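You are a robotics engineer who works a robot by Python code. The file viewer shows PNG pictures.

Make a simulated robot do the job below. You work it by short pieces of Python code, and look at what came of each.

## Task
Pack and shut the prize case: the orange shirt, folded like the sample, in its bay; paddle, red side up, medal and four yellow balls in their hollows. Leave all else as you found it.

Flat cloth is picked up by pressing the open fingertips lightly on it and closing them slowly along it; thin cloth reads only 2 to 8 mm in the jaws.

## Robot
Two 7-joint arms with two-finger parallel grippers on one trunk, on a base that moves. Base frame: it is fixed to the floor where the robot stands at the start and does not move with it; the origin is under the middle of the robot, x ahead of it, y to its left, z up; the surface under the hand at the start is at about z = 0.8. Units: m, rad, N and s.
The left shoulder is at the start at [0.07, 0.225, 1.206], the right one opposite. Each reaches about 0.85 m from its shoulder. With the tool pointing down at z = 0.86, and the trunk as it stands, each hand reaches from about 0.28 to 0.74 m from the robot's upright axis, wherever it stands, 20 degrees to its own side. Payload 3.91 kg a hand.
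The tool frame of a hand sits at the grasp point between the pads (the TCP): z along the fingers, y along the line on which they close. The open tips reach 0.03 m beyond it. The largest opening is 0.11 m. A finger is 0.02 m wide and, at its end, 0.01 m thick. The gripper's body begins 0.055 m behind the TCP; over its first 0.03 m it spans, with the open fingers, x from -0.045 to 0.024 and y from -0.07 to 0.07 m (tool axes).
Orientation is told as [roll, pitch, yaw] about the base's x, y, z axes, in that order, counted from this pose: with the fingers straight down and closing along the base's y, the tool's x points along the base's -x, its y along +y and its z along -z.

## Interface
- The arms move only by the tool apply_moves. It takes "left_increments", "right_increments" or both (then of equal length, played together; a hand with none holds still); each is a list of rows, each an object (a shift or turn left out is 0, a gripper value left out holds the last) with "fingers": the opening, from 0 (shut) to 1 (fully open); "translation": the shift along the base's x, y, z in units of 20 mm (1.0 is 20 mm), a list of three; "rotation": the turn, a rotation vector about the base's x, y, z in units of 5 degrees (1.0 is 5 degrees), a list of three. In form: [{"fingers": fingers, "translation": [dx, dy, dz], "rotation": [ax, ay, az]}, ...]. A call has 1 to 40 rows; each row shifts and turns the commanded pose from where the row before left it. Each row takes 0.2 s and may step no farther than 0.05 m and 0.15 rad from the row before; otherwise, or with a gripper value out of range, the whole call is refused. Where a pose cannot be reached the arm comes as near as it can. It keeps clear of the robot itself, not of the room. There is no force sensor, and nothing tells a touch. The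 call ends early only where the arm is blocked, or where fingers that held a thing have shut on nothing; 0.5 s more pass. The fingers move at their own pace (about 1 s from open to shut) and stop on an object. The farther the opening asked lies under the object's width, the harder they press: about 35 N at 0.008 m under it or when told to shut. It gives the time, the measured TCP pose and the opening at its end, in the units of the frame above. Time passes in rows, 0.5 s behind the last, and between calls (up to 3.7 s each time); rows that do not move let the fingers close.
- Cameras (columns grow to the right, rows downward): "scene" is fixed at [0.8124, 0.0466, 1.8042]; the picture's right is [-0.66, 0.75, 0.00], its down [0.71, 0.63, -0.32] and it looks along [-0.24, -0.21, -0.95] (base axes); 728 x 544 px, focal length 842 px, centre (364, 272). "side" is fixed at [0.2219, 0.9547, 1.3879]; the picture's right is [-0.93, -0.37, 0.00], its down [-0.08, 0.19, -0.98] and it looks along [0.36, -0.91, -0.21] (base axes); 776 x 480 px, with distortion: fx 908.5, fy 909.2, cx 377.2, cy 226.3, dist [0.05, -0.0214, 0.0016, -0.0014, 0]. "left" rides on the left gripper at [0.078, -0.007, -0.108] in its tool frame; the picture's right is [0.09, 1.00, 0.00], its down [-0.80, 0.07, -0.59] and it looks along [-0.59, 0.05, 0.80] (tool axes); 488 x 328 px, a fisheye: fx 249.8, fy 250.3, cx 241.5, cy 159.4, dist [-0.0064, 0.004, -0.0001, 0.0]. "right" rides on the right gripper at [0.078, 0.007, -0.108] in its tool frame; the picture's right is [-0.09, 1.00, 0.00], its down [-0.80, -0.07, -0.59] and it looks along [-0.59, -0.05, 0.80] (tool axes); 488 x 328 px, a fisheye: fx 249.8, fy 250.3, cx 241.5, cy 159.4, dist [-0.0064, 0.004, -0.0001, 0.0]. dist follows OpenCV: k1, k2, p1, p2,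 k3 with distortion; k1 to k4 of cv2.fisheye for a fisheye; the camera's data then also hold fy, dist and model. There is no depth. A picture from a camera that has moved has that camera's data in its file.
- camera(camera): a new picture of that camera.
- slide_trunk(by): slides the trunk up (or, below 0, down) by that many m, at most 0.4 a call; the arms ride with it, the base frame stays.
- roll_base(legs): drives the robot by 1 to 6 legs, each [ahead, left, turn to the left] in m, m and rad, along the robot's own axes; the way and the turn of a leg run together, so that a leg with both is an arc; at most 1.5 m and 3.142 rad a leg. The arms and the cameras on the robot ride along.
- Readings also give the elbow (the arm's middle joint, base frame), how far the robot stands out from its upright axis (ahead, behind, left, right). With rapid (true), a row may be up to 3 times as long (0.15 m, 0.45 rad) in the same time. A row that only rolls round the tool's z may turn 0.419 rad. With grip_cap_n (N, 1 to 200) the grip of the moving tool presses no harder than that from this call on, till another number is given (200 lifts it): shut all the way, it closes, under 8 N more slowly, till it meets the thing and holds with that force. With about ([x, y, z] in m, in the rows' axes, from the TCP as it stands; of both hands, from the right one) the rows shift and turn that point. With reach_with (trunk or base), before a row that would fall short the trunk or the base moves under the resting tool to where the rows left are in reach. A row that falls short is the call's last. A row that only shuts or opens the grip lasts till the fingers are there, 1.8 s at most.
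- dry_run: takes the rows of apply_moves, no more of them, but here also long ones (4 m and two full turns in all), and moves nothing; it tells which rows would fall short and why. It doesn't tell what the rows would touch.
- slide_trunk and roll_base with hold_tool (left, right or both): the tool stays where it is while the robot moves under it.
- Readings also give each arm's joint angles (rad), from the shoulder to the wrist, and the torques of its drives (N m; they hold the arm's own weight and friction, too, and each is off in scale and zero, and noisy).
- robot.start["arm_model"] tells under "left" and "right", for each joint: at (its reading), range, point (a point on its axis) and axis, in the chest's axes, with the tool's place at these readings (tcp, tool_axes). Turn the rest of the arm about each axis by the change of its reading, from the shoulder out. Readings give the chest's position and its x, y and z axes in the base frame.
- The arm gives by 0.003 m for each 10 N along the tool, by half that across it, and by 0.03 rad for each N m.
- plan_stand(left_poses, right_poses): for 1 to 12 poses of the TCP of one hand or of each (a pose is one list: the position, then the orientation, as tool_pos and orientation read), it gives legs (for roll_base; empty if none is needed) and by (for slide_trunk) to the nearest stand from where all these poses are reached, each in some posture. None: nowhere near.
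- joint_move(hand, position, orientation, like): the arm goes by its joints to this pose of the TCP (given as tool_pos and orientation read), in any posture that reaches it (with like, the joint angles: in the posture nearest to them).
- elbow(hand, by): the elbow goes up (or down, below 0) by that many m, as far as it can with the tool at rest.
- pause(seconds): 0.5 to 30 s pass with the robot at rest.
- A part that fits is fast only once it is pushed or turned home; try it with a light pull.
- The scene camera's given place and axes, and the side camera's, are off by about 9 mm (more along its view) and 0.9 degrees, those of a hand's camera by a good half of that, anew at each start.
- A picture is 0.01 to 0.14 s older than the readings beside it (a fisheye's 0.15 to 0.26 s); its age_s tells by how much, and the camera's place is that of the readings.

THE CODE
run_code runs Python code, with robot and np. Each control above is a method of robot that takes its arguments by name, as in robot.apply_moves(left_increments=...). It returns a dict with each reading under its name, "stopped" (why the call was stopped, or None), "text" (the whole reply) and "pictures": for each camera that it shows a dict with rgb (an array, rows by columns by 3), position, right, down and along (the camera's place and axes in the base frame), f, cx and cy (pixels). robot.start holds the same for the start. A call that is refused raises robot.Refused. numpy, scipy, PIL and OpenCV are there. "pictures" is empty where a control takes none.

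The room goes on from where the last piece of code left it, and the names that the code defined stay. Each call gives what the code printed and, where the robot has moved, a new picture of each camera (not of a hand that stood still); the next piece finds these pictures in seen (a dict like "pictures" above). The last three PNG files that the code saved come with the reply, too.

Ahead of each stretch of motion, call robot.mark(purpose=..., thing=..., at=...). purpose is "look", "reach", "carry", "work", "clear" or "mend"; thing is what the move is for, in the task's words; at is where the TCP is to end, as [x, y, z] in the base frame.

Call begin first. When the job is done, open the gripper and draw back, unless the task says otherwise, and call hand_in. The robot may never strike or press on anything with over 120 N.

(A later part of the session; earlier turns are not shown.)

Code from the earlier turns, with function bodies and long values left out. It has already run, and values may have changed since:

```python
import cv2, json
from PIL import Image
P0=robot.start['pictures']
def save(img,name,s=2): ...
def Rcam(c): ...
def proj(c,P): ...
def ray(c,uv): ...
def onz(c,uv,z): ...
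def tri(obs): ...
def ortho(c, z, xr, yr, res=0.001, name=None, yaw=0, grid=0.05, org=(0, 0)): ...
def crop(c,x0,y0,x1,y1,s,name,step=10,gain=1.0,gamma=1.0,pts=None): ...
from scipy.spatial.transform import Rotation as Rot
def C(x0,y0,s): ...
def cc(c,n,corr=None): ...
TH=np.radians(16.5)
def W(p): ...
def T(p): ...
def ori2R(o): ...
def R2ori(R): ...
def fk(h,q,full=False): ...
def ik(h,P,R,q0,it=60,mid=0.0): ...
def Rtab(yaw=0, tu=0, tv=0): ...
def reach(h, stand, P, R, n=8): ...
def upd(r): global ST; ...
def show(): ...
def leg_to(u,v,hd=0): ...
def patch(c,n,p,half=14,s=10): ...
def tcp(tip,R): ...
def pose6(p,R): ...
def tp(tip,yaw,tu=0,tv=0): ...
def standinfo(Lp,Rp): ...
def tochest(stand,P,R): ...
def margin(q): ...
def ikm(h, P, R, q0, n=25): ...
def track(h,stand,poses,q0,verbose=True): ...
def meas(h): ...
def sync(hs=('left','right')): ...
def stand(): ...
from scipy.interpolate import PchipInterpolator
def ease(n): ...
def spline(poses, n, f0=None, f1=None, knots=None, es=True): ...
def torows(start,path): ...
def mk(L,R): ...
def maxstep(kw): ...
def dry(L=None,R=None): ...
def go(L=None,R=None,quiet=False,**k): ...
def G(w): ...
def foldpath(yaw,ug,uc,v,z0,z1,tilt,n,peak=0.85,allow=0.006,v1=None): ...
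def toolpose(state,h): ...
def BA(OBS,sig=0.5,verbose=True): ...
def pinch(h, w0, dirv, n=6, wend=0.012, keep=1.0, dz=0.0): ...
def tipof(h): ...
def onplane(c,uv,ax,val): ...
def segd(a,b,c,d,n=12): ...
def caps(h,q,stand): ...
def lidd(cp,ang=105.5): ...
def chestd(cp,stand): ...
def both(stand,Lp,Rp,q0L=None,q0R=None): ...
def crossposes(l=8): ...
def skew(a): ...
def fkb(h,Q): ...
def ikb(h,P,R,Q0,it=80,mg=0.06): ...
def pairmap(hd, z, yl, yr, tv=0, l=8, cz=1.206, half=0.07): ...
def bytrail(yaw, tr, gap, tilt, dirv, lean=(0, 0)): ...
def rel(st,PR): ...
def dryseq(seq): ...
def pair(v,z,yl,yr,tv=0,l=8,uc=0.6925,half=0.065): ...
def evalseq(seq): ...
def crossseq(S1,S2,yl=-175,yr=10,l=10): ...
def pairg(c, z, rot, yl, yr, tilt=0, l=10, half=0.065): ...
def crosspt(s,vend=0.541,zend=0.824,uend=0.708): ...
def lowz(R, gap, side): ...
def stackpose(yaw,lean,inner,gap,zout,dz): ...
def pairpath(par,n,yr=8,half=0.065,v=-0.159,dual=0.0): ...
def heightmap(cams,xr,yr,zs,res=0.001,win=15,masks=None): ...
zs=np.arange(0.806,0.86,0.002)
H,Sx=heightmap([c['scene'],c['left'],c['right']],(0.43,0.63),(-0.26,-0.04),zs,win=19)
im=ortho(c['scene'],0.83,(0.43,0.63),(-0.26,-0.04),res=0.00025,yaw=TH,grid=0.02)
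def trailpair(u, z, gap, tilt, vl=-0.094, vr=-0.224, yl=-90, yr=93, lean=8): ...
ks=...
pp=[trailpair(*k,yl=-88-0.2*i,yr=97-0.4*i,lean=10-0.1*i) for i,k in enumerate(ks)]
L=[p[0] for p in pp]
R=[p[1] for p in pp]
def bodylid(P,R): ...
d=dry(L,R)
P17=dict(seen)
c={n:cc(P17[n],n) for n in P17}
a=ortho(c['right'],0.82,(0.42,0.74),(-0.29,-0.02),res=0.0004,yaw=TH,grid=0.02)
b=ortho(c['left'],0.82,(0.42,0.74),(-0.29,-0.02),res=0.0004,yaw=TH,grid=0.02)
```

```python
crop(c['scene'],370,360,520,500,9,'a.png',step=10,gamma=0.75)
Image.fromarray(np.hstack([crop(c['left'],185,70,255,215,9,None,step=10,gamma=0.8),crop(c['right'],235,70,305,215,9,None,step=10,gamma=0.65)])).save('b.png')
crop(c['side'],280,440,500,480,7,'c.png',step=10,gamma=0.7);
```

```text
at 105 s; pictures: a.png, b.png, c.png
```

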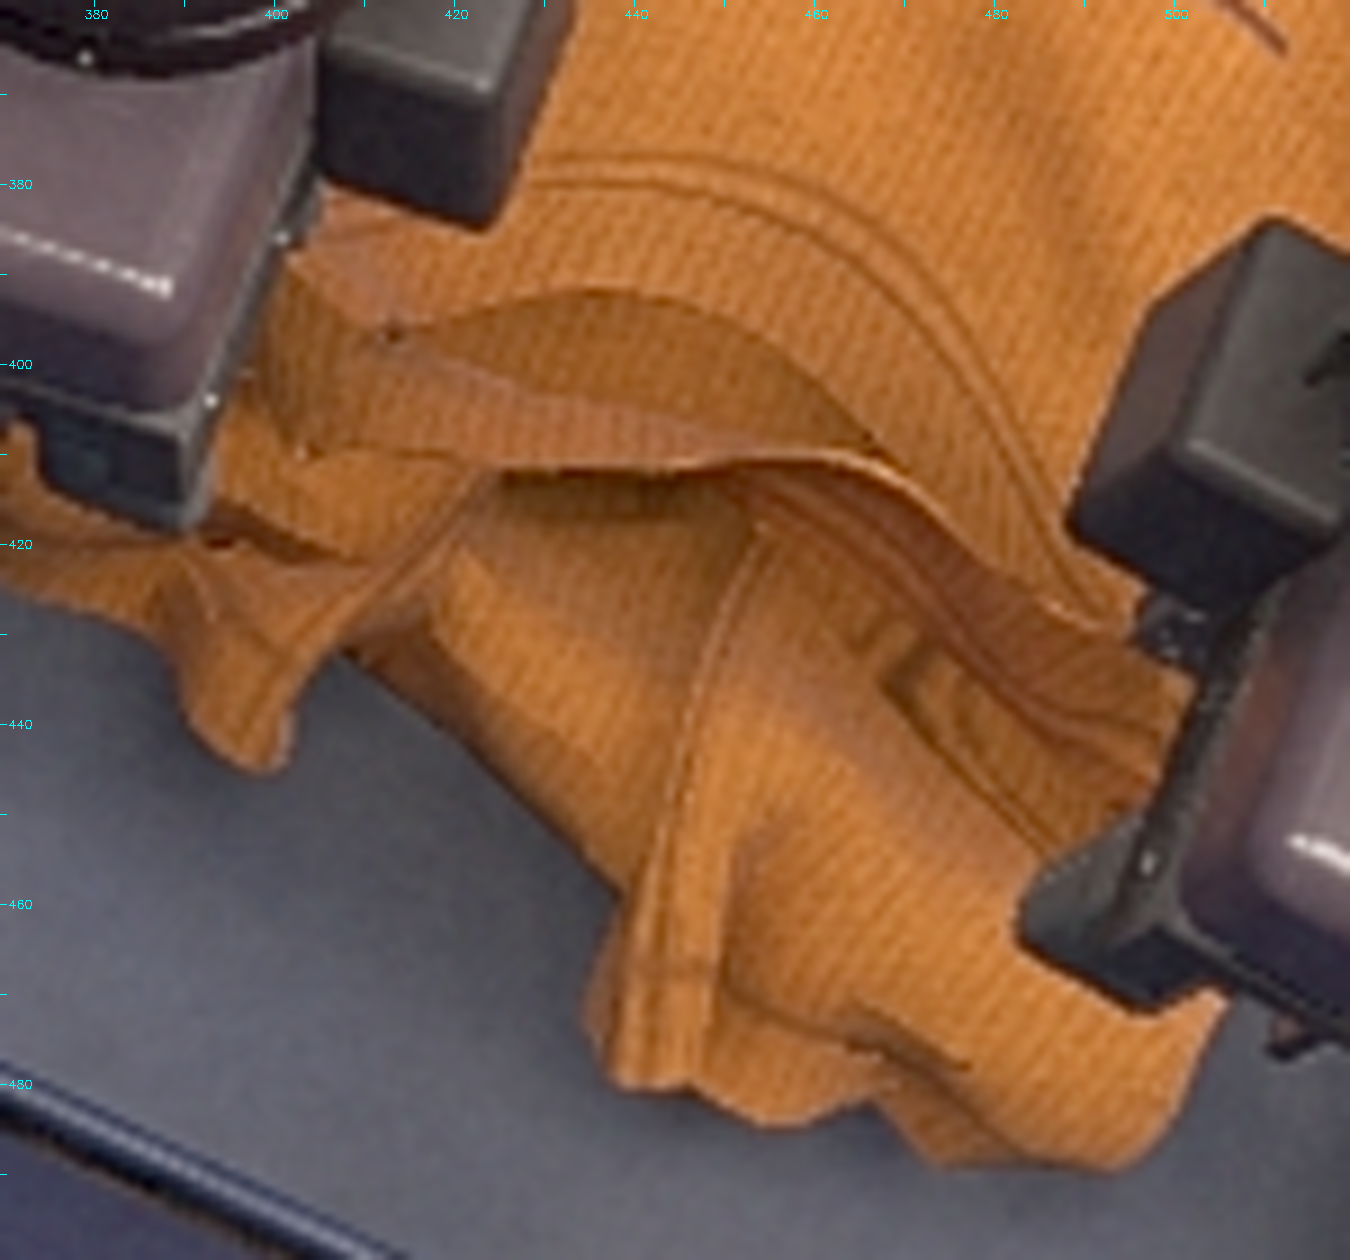

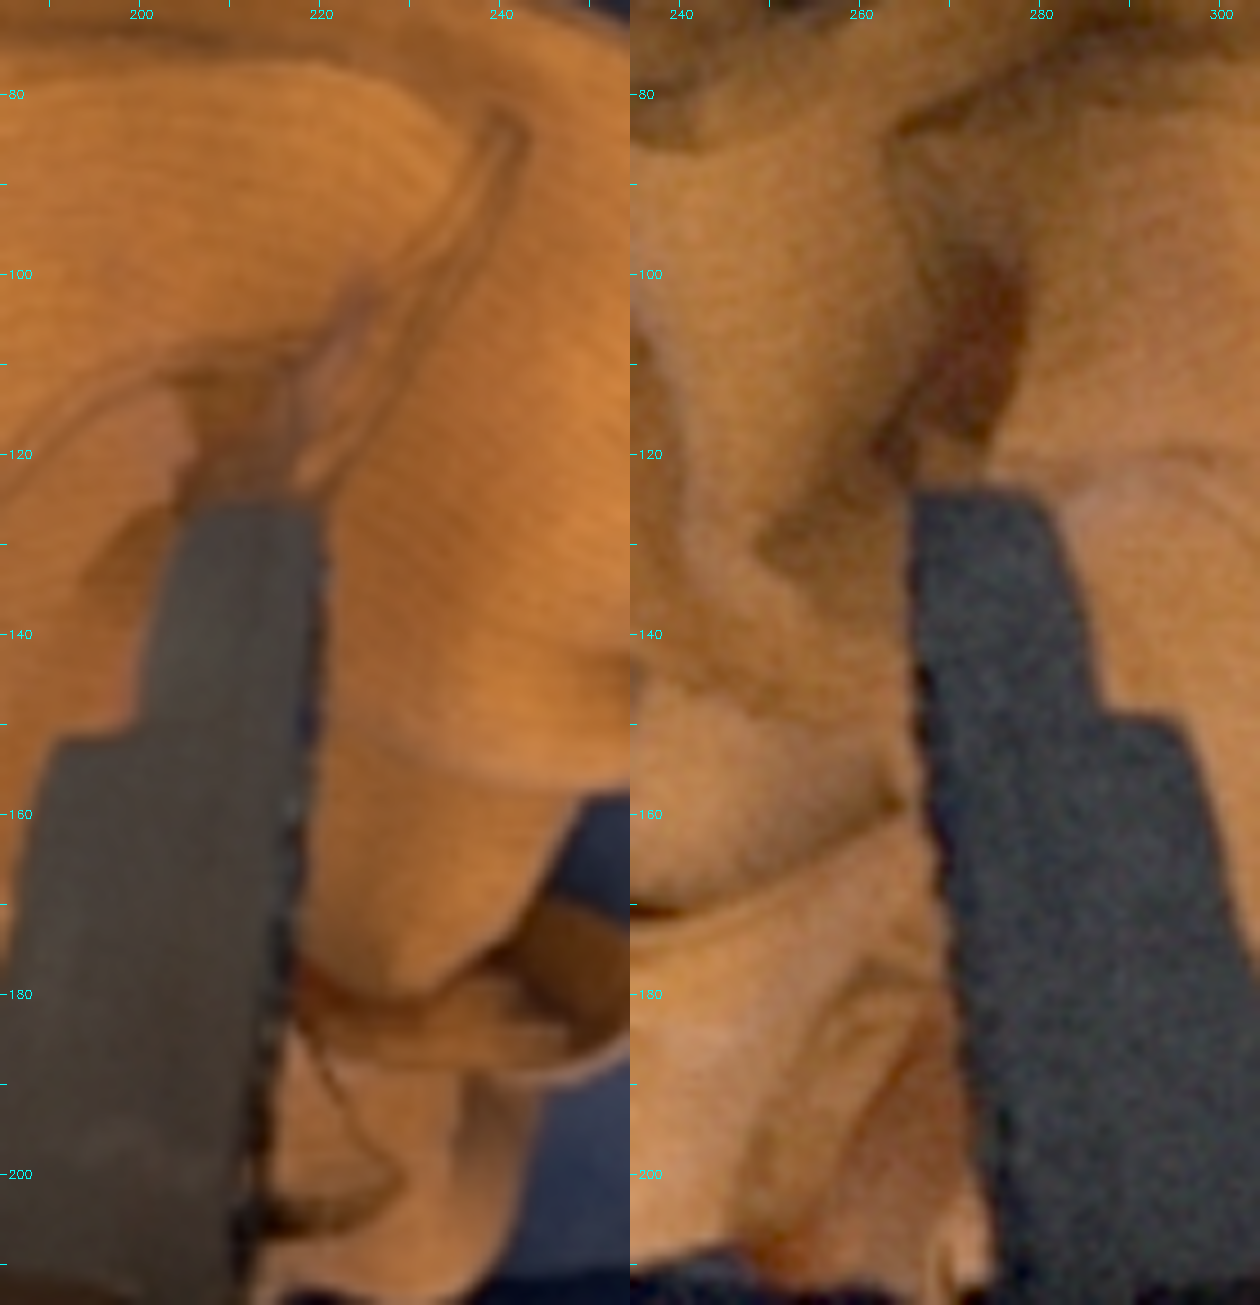

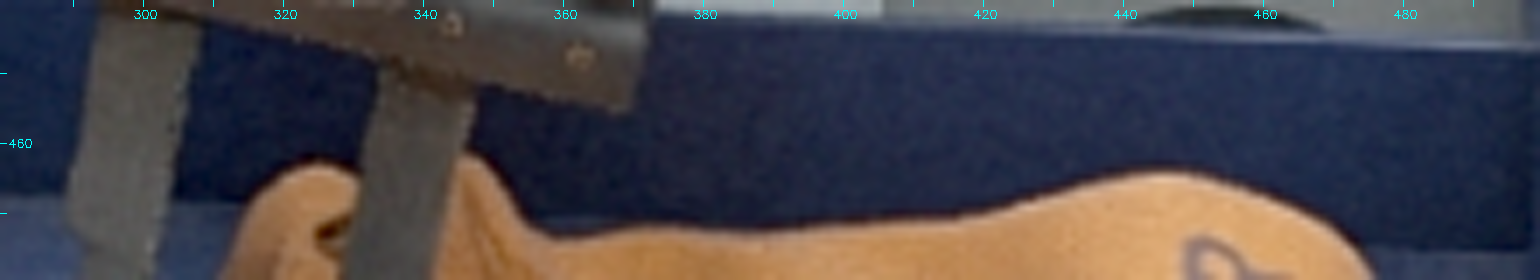

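```python
robot.mark(purpose='reach',thing='orange shirt: shoulders of the top layer',at=W([0.608,-0.159,0.855]).tolist())
KW=dict(vl=-0.099,vr=-0.219,yl=-90,yr=92,lean=9)
ks=[(0.610,0.868,0.036,-11),(0.598,0.858,0.036,-10),(0.594,0.845,0.036,-9),(0.594,0.833,0.036,-8),(0.594,0.826,0.036,-8),(0.594,0.823,0.036,-8)]
pp=[trailpair(*k,**KW) for k in ks]
L=[p[0] for p in pp]; R=[p[1] for p in pp]
d=dry(L,R)
if 'every row' in d['text']: r=go(L,R)
```

```text
every row is in reach
left at [ 0.6076 -0.0939  0.8548] err mm [-0.1  0.4 -0. ] deg [-0.1  0.   0.3] gap 0.0365 q [1.819, 0.476, -2.217, 1.726, -0.819, 0.056, 1.236] tq [16.79, -0.49, 6.62, -1.62, 0.06, 0.15, 0.1]
right at [ 0.6075 -0.2223  0.855 ] err mm [-0.2  0.8  0.1] deg [-0.1 -0.  -0. ] gap 0.0355 q [1.81, 0.29, -2.201, 1.644, -0.812, 0.084, 1.312] tq [17.13, -0.59, 7.2, -2.19, 0.24, -0.16, 0.12]
at 107 s; pictures: scene, right, left, side
```

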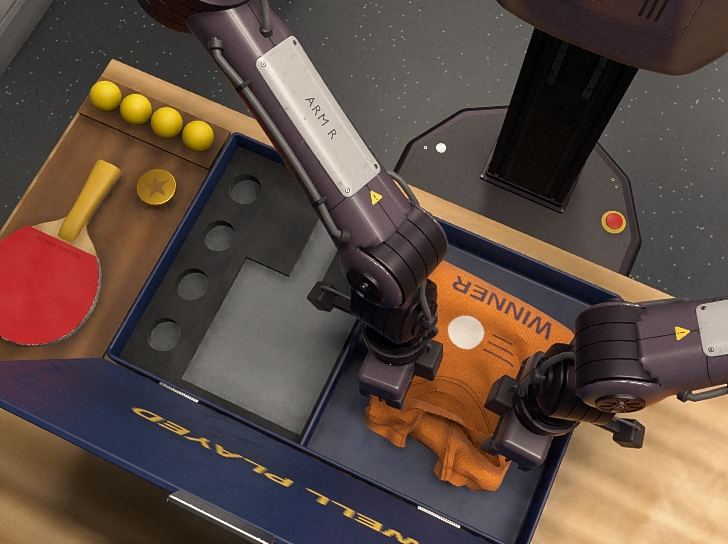

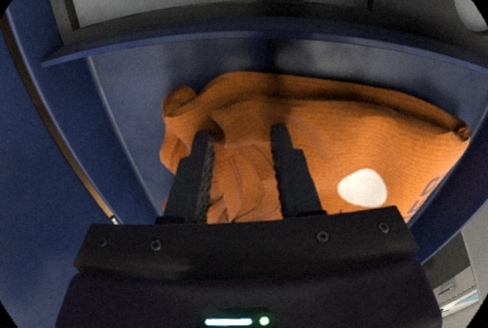

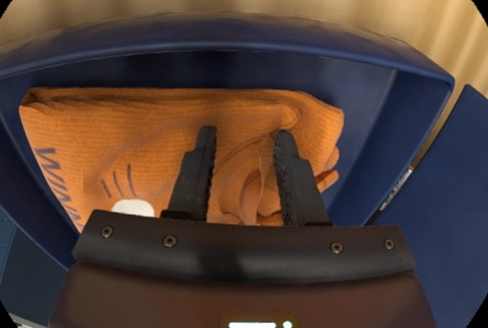

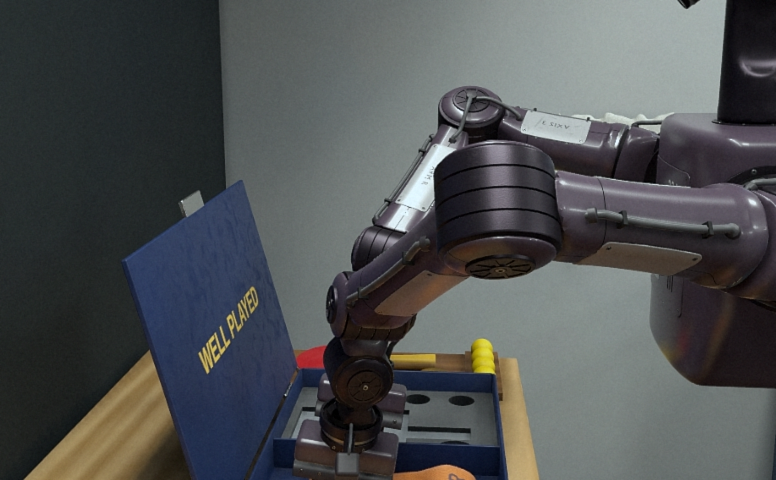

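```python
P18=dict(seen); c={n:cc(P18[n],n) for n in P18}
Image.fromarray(np.hstack([crop(P18['left'],180,80,350,230,4,None,step=20,gamma=0.8),crop(P18['right'],150,70,320,220,4,None,step=20,gamma=0.7)])).save('a.png')
crop(c['scene'],355,360,520,500,8,'b.png',step=10,gamma=0.75);
```

```text
at 107 s; pictures: a.png, b.png
```

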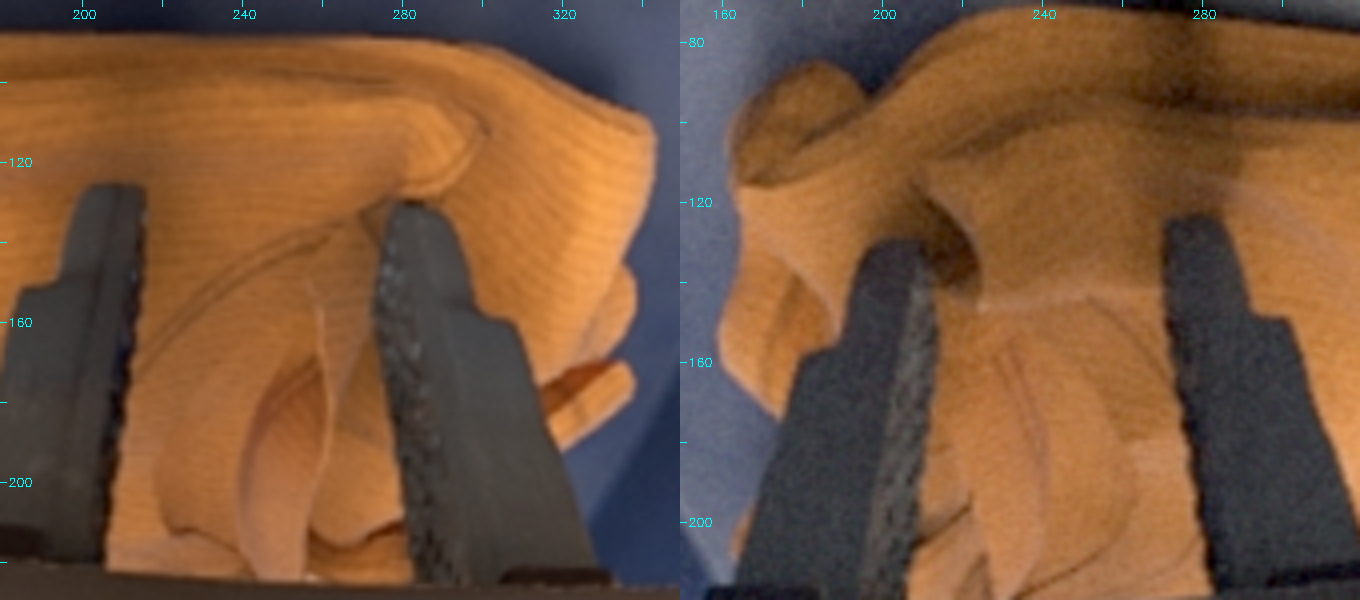

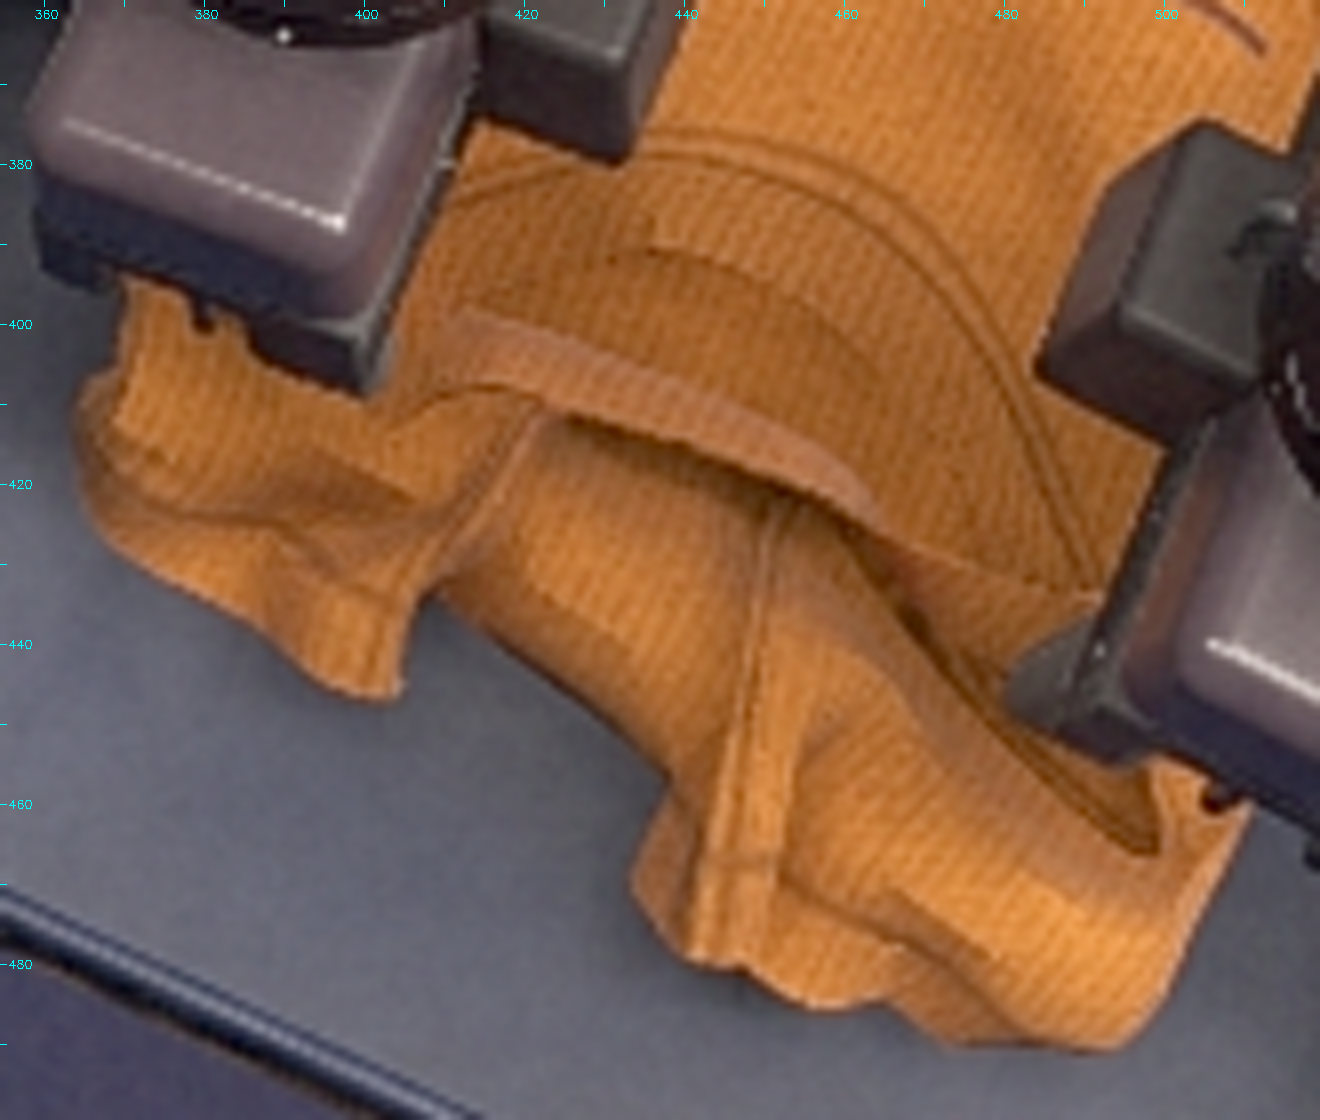

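```python
robot.mark(purpose='work',thing='orange shirt: draw the top layer over the hem',at=W([0.675,-0.159,0.87]).tolist())
gs=[0.030,0.024,0.018,0.012]
pp=[trailpair(0.630-g,0.822,g,-8,**KW) for g in gs]+[trailpair(0.626,0.822,0.004,-8,**KW)]*3
L=[p[0] for p in pp]; R=[p[1] for p in pp]
for X in (L,R):
    for i in (4,5,6): X[i]=(*X[i][:2],0.0)
r=go(L,R)
```

```text
left at [ 0.6238 -0.0942  0.8515] err mm [-0.   0.1 -0.1] deg [ 0.  -0.2  0.2] gap 0.0021 q [1.801, 0.45, -2.215, 1.656, -0.815, 0.08, 1.206] tq [16.38, -0.21, 6.11, -1.44, -0.01, 0.25, 0.08]
right at [ 0.6235 -0.2231  0.8519] err mm [-0.3  0.5  0.3] deg [0.1 0.1 0. ] gap 0.0019 q [1.792, 0.272, -2.203, 1.574, -0.806, 0.117, 1.274] tq [17.29, -0.64, 7.06, -3.05, 0.29, -0.35, 0.13]
at 109 s; pictures: scene, right, left, side
```

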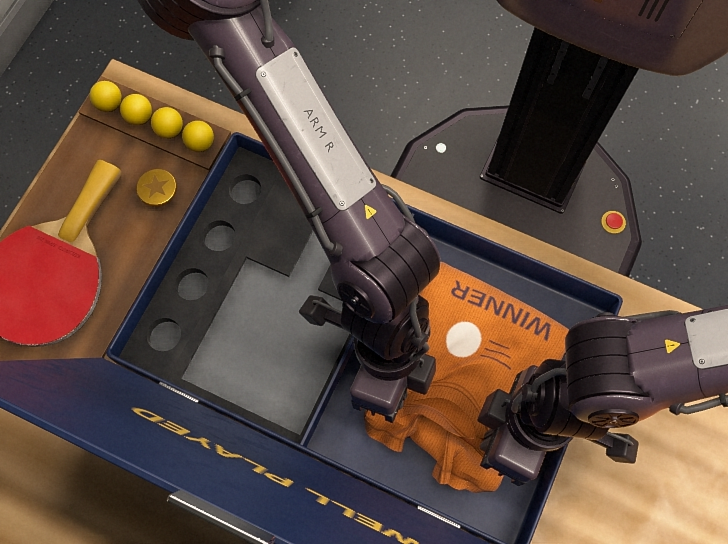

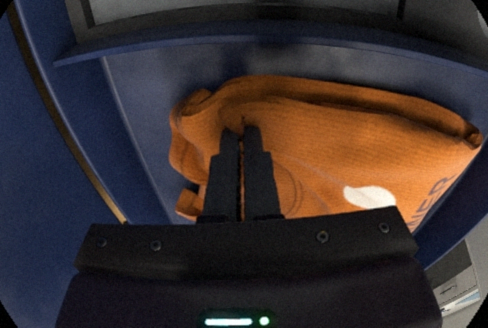

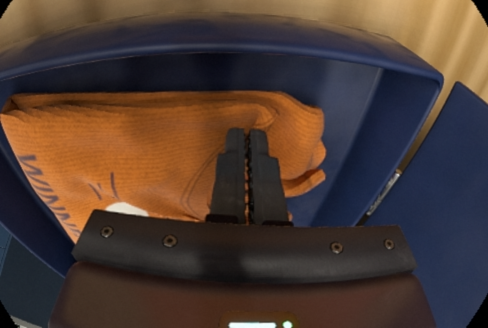

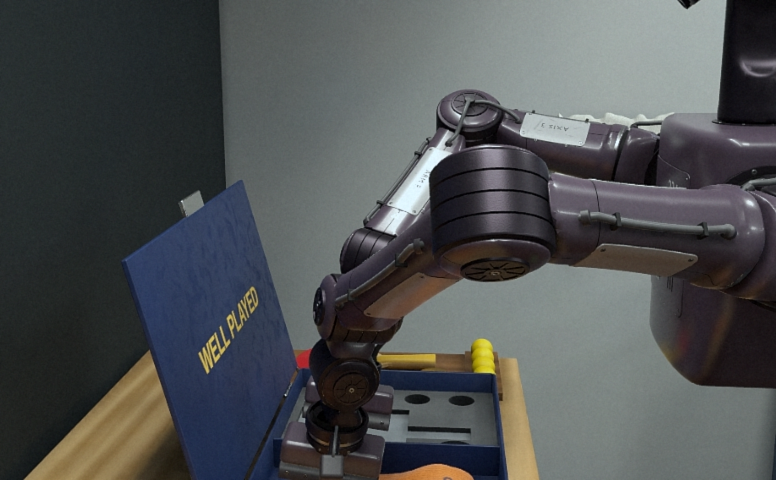

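```python
def tpath(ks,n,f=None,**kw):
    ks=np.array(ks,float); d_=np.concatenate([[0],np.cumsum(np.linalg.norm(np.diff(ks[:,:2],axis=0),axis=1)+1e-5)])
    X=PchipInterpolator(d_/d_[-1],ks)(np.clip(ease(n),0,1)); pp=[trailpair(*x,**kw) for x in X]
    if f=='hold': return [(*p[0][:2],None) for p in pp],[(*p[1][:2],None) for p in pp]
    return [p[0] for p in pp],[p[1] for p in pp]
L,R=tpath([(0.626,0.822,0.004,-8),(0.626,0.842,0.004,-8),(0.636,0.862,0.004,-8),(0.656,0.866,0.004,-8)],8,'hold',**KW)
print(np.round(min(bodylid(*x[:2]) for x in L+R),3))
r=go(L,R)
```

```text
0.033
left at [ 0.6537 -0.0941  0.8951] err mm [-0.2  0.2 -0.5] deg [ 0.  -0.2  0.2] gap 0.0019 q [1.861, 0.435, -2.169, 1.58, -0.887, 0.187, 1.169] tq [17.97, 0.42, 6.78, -2.08, 0.18, 0.1, 0.09]
right at [ 0.6533 -0.2231  0.896 ] err mm [-0.5  0.5  0.4] deg [-0.   0.1  0. ] gap 0.0019 q [1.862, 0.257, -2.176, 1.499, -0.86, 0.23, 1.241] tq [18.22, 0.02, 7.34, -3.43, 0.35, -0.23, 0.09]
at 111 s; pictures: scene, right, left, side
```

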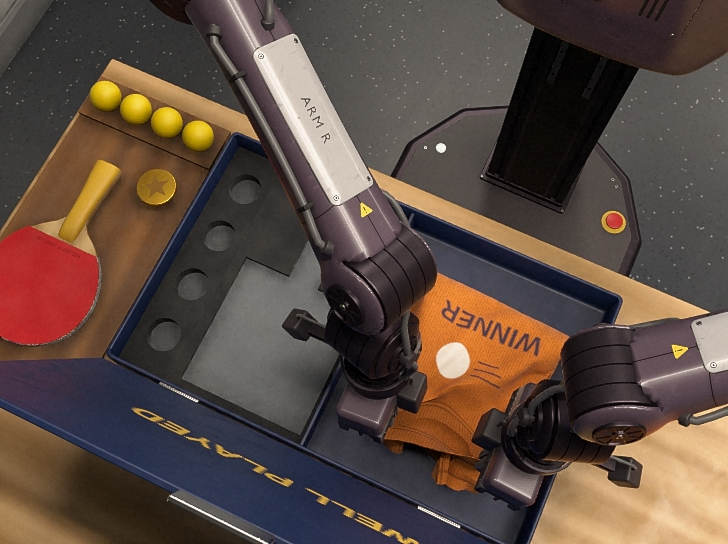

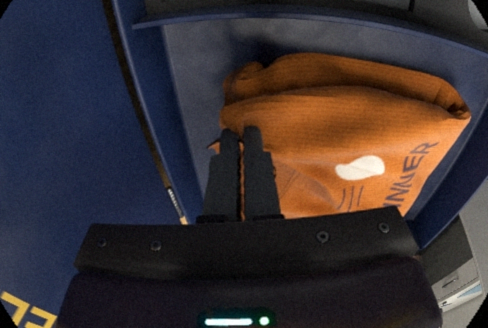

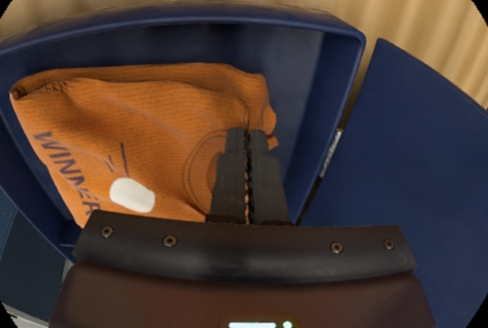

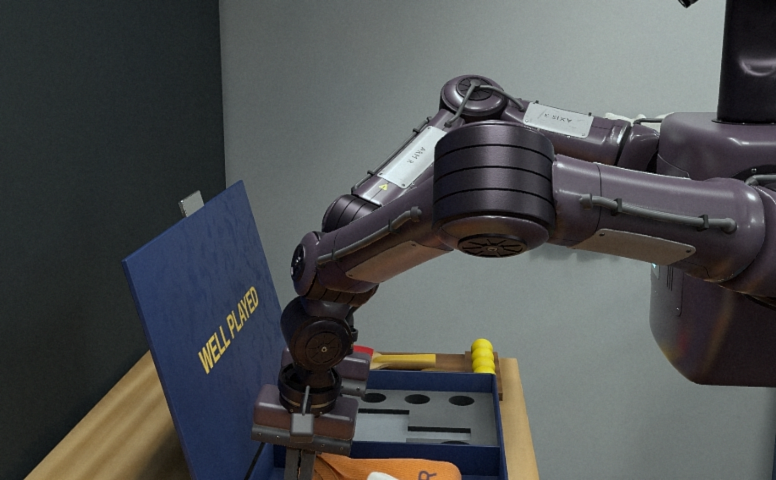

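```python
P19=dict(seen); c={n:cc(P19[n],n) for n in P19}
a=ortho(c['scene'],0.83,(0.42,0.74),(-0.29,-0.02),res=0.0004,yaw=TH,grid=0.02,name='b.png')
Image.fromarray(np.hstack([crop(P19['left'],0,50,300,230,2.5,None,step=20,gamma=0.8),crop(P19['right'],188,40,488,220,2.5,None,step=20,gamma=0.7)])).save('a.png')
print('ball',T(tri([(c['scene'],(452,360)),(c['left'],(132,195)),(c['right'],(361,168))])[0]))
cs=c['side']
for uv in [(440,459),(460,470),(400,458),(360,459)]: print(uv,[onplane(cs,uv,1,v) for v in (-0.2,-0.24)])
```

```text
ball [ 0.56242636 -0.17615554  0.84604561]
(440, 459) [array([ 0.492, -0.2  ,  0.87 ]), array([ 0.493, -0.24 ,  0.85 ])]
(460, 470) [array([ 0.467, -0.2  ,  0.856]), array([ 0.467, -0.24 ,  0.836])]
(400, 458) [array([ 0.542, -0.2  ,  0.869]), array([ 0.545, -0.24 ,  0.849])]
(360, 459) [array([ 0.593, -0.2  ,  0.866]), array([ 0.597, -0.24 ,  0.845])]
at 111 s; pictures: b.png, a.png
```

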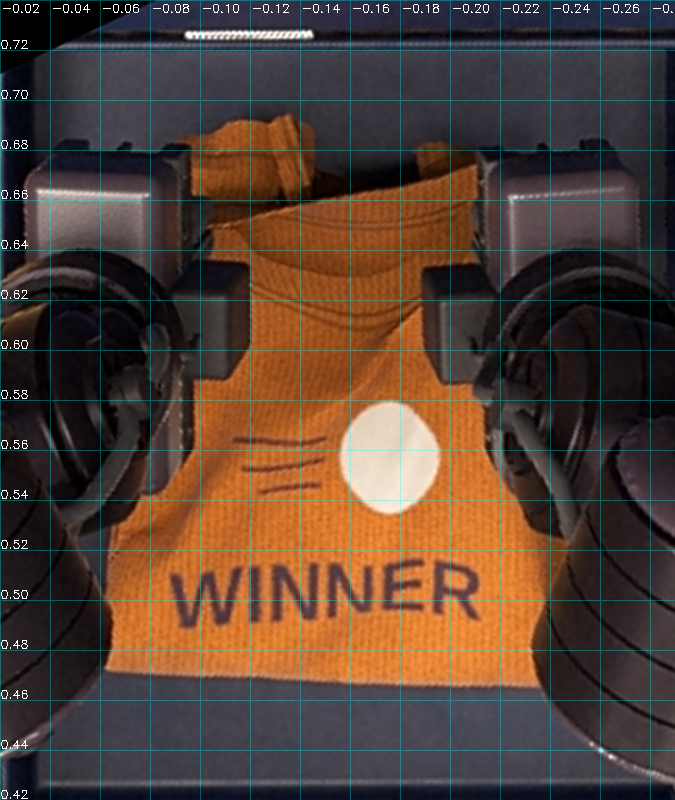

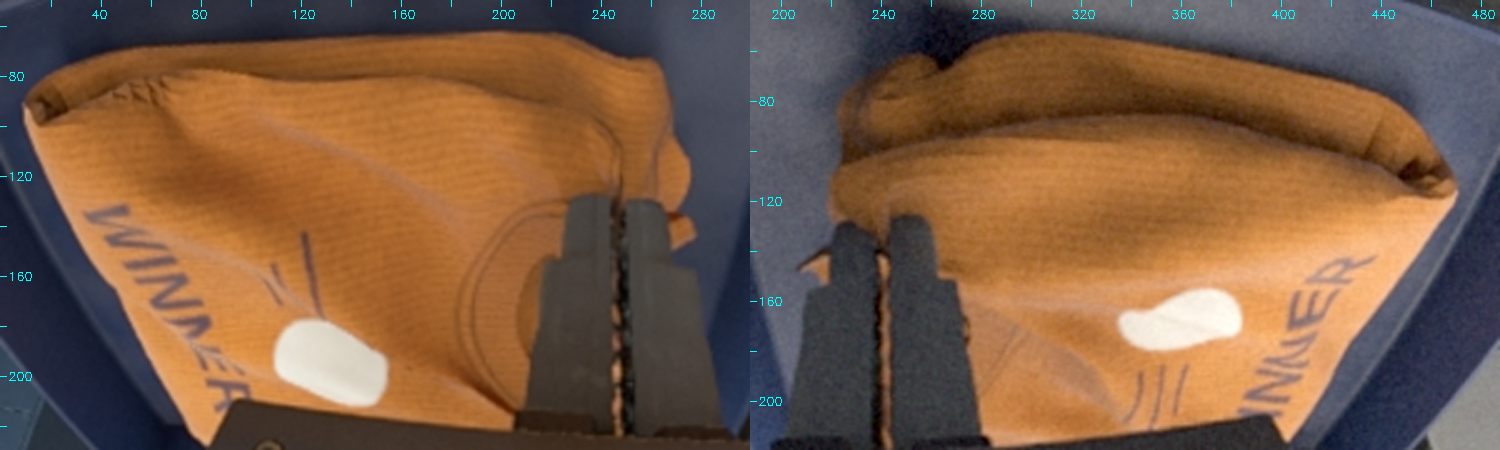

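```python
L,_=tpath([(0.656,0.866,0.004,-8),(0.676,0.862,0.004,-10),(0.688,0.846,0.004,-12),(0.690,0.826,0.004,-13)],8,'hold',**{**KW,'vl':-0.098})
_,R=tpath([(0.656,0.866,0.004,-8),(0.668,0.862,0.004,-10),(0.677,0.846,0.004,-12),(0.679,0.827,0.004,-13)],8,'hold',**{**KW,'vr':-0.221})
print(np.round(min(bodylid(*x[:2]) for x in L+R),3))
d=dry(L,R)
if 'every row' in d['text']: r=go(L,R)
```

```text
-0.002
every row is in reach
left at [ 0.6859 -0.0929  0.8557] err mm [0.6 0.4 0.4] deg [0.1 0.1 0. ] gap 0.0019 q [1.772, 0.384, -2.217, 1.459, -0.775, 0.11, 1.115] tq [17.97, -0.31, 6.06, -2.9, 0.28, -0.03, 0.03]
right at [ 0.6741 -0.2249  0.8571] err mm [-0.2  0.7  0.8] deg [-0.1  0.1  0.1] gap 0.0019 q [1.787, 0.225, -2.234, 1.436, -0.759, 0.122, 1.213] tq [18.4, -0.01, 6.86, -3.02, 0.28, -0.16, 0.06]
at 113 s; pictures: scene, right, left, side
```

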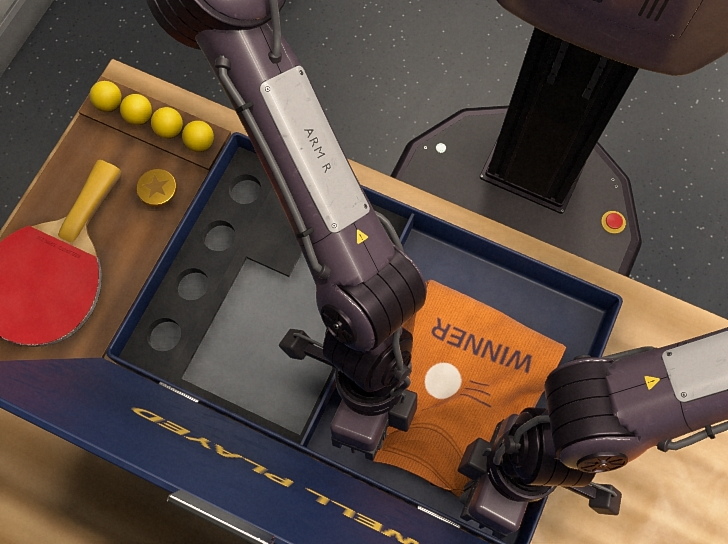

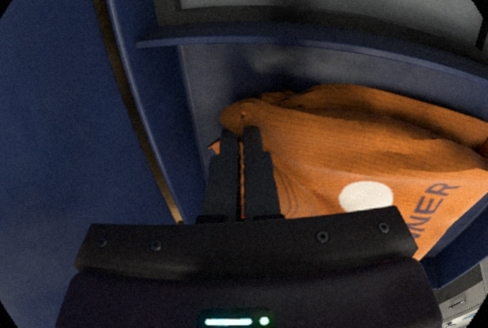

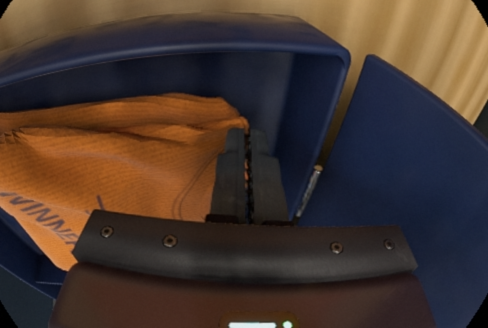

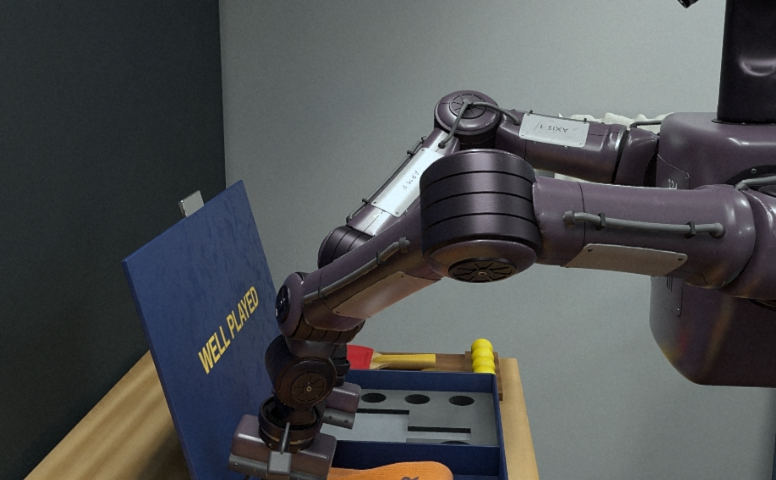

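```python
print(np.abs(seen['side']['rgb'][170:270,110:260].astype(int)-P0['side']['rgb'][170:270,110:260]).mean())
robot.mark(purpose='clear',thing='folded orange shirt, in its bay',at=W([0.56,-0.159,0.96]).tolist())
KL={**KW,'vl':-0.098}; KR={**KW,'vr':-0.221}
L=[trailpair(*k,**KL)[0] for k in [(0.684,0.826,0.016,-15),(0.684,0.827,0.016,-16),(0.686,0.835,0.016,-17),(0.686,0.848,0.016,-17)]]
R=[trailpair(*k,**KR)[1] for k in [(0.674,0.827,0.016,-14),(0.674,0.828,0.016,-15),(0.678,0.836,0.016,-16),(0.680,0.849,0.016,-16)]]
L+=spline([L[-1][:2],tp((0.66,-0.085,0.89),-90,14,-8),tp((0.56,-0.03,0.945),-90,5,-5)],8)
R+=spline([R[-1][:2],tp((0.66,-0.235,0.89),90,14,8),tp((0.56,-0.30,0.945),90,5,5)],8)
print(np.round([bodylid(*x[:2]) for x in L],3))
d=dry(L,R)
if 'every row' in d['text']: r=go(L,R)
```

```text
2.0670888888888888
[0.003 0.005 0.007 0.011 0.022 0.038 0.057 0.078 0.099 0.12  0.137 0.15 ]
every row is in reach
left at [ 0.5569 -0.0272  0.9751] err mm [-0.5  0.2  0.3] deg [-0.3 -0.1  0.1] gap 0.016 q [2.152, 0.73, -2.175, 2.021, -1.093, 0.239, 1.258] tq [13.59, -2.36, 6.39, -2.85, -0.08, 0.32, 0.0]
right at [ 0.5572 -0.3021  0.9751] err mm [-0.1  0.5  0.3] deg [0.1 0.  0. ] gap 0.016 q [2.129, 0.579, -2.14, 1.981, -1.056, 0.258, 1.365] tq [14.1, -1.79, 7.29, -3.04, 0.1, 0.06, 0.02]
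at 116 s; pictures: scene, right, left, side
```

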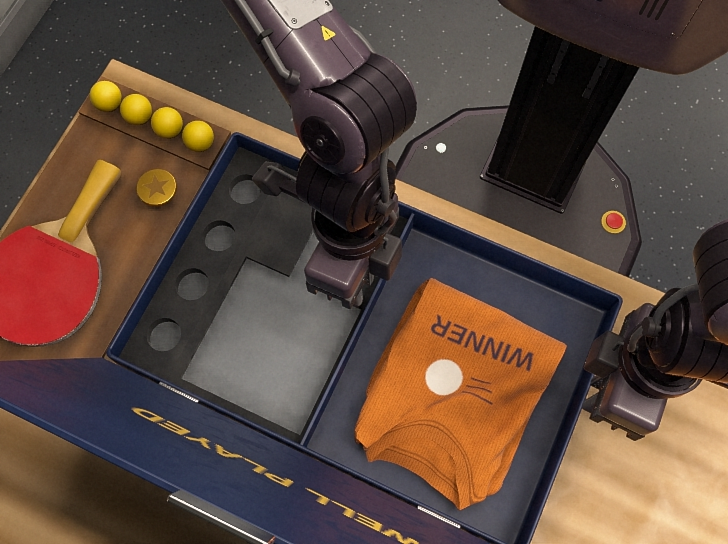

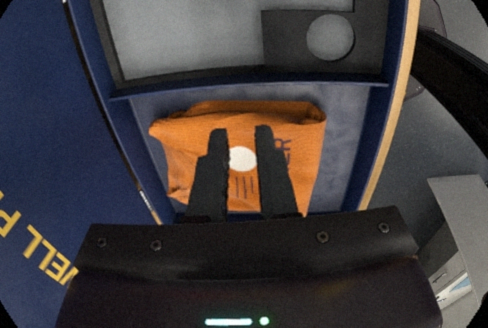

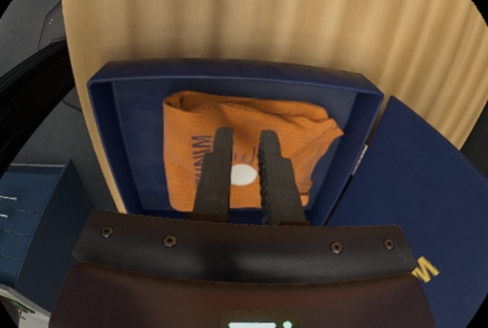

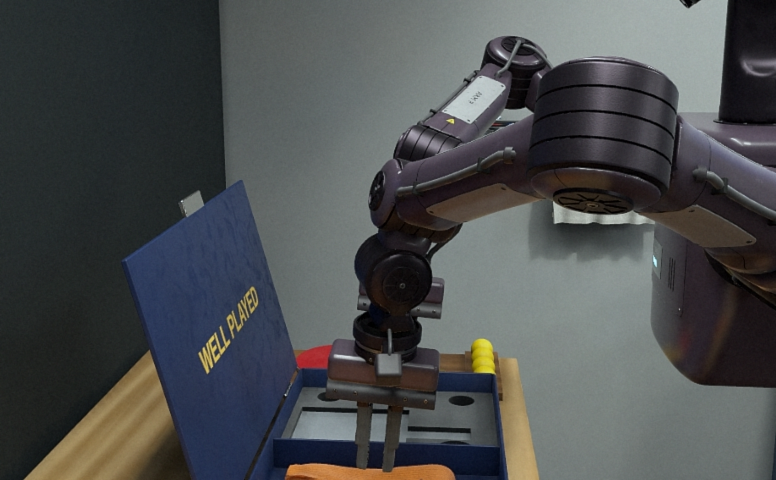

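```python
P20=dict(seen); c={n:cc(P20[n],n) for n in P20}
a=ortho(c['scene'],0.83,(0.42,0.74),(-0.29,-0.02),res=0.0004,yaw=TH,grid=0.02)
H,Sx=heightmap([c['scene'],c['left'],c['right']],(0.42,0.74),(-0.29,-0.02),zs,win=19)
b=a.copy()
for i in range(5,H.shape[0],10):
    for j in range(5,H.shape[1],10):
        if Sx[i,j]>0.8 and a[min(int(i*2.5),a.shape[0]-1),min(int(j*2.5),a.shape[1]-1),0]>120: cv2.putText(b,'%d'%round((H[i,j]-0.804)*1000),(int(j*2.5)-8,int(i*2.5)+4),0,0.4,(0,255,0),1)
Image.fromarray(np.hstack([a,b])).save('b.png')
Image.fromarray(np.hstack([crop(P20['left'],150,75,355,225,3.5,None,step=20,gamma=0.8),crop(P20['right'],135,80,340,230,3.5,None,step=20,gamma=0.7)])).save('a.png')
crop(c['side'],270,440,500,480,6,'c.png',step=10,gamma=0.7)
print('ball',T(tri([(c['scene'],(444,377)),(c['left'],(244,175)),(c['right'],(242,159))])[0]))
for uv in [(435,465),(400,467),(340,466),(310,463)]: print(uv,[onplane(c['side'],uv,1,v) for v in (-0.2,-0.24)])
```

```text
ball [ 0.58046724 -0.17722702  0.82645897]
(435, 465) [array([ 0.499, -0.2  ,  0.862]), array([ 0.499, -0.24 ,  0.841])]
(400, 467) [array([ 0.542, -0.2  ,  0.857]), array([ 0.545, -0.24 ,  0.836])]
(340, 466) [array([ 0.618, -0.2  ,  0.855]), array([ 0.623, -0.24 ,  0.834])]
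(310, 463) [array([ 0.656, -0.2  ,  0.858]), array([ 0.663, -0.24 ,  0.837])]
at 116 s; pictures: b.png, a.png, c.png
```

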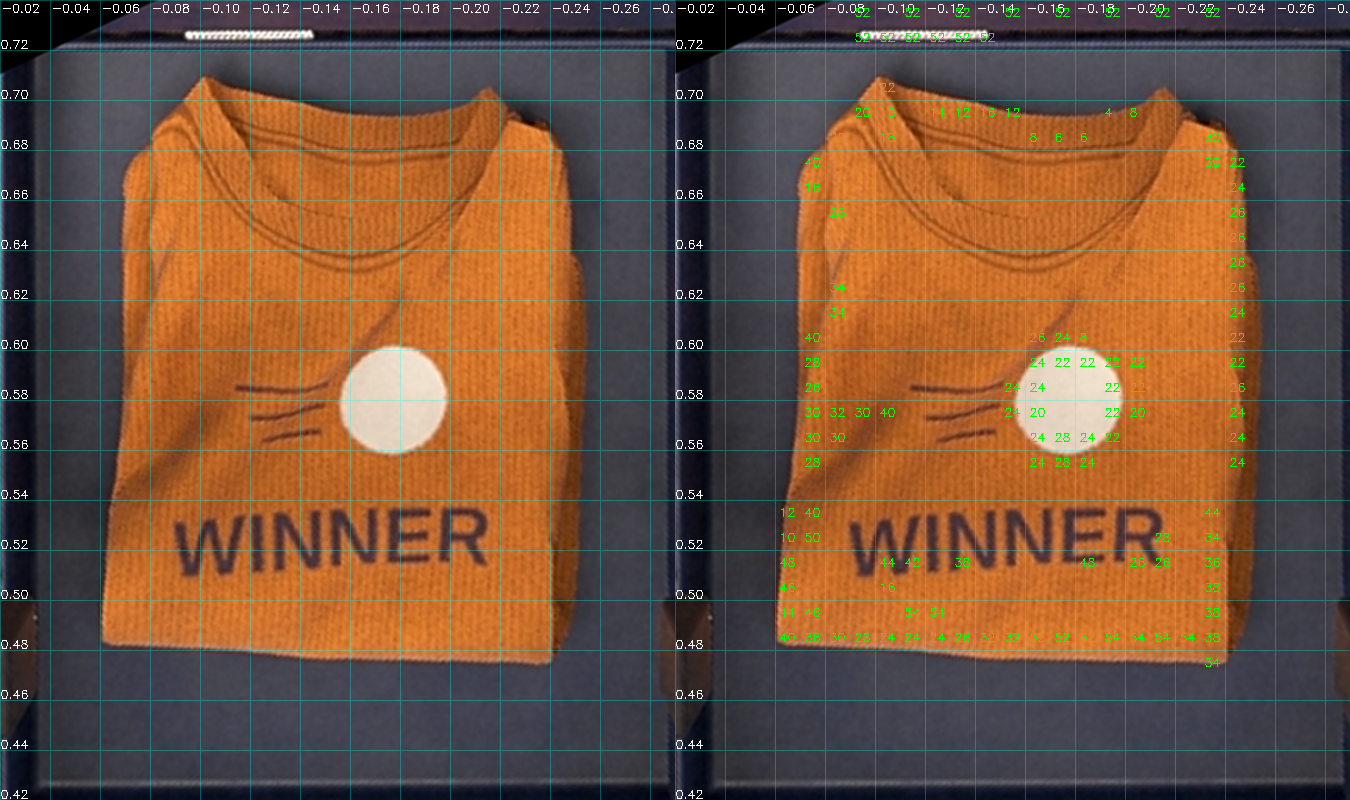

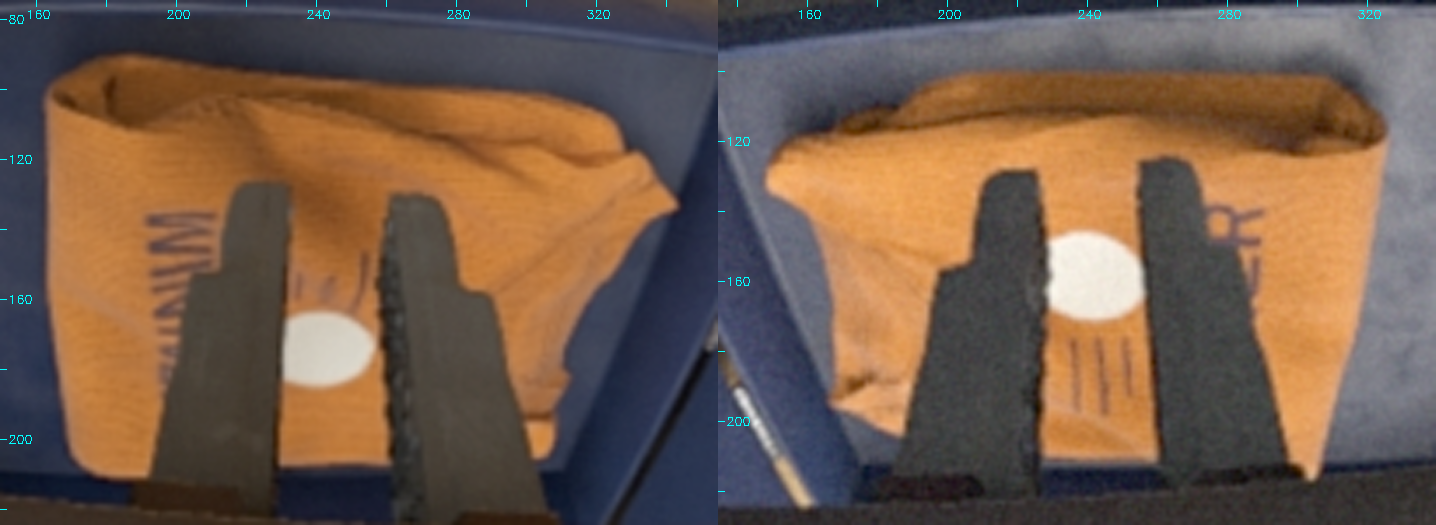

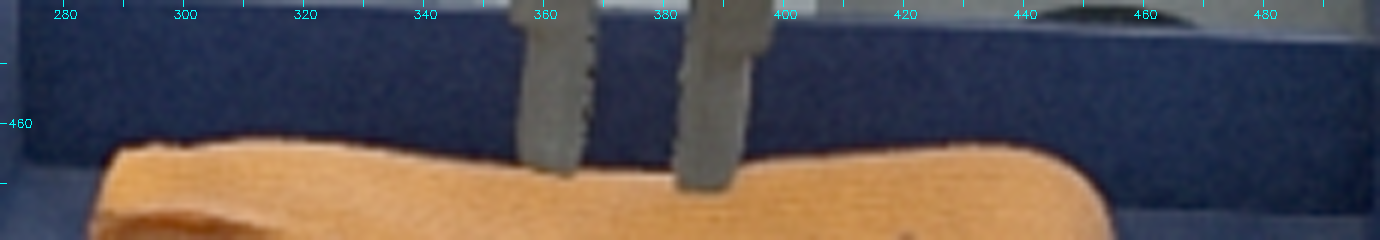

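```python
for nm,ob in {'left corner':[(c['scene'],(566,345)),(c['left'],(163,100)),(c['right'],(304,216))],'right corner':[(c['scene'],(432,278)),(c['right'],(325,117)),(c['left'],(172,207))]}.items():
    p,e=tri(ob); print(nm,np.round(T(p),3),e)
Image.fromarray(np.hstack([crop(c['scene'],470,310,580,400,7,None,step=10,gamma=0.8),crop(c['left'],150,80,240,170,7,None,step=10,gamma=0.8)])).save('a.png')
```

```text
left corner [ 0.486 -0.061  0.835] [array([0.4, 0.9]), array([1.3, 0.5]), array([ 1.4, -0.1])]
right corner [ 0.477 -0.241  0.833] [array([-2.8, -0.3]), array([0.6, 2.3]), array([-0.3, -1.1])]
at 116 s; pictures: a.png
```

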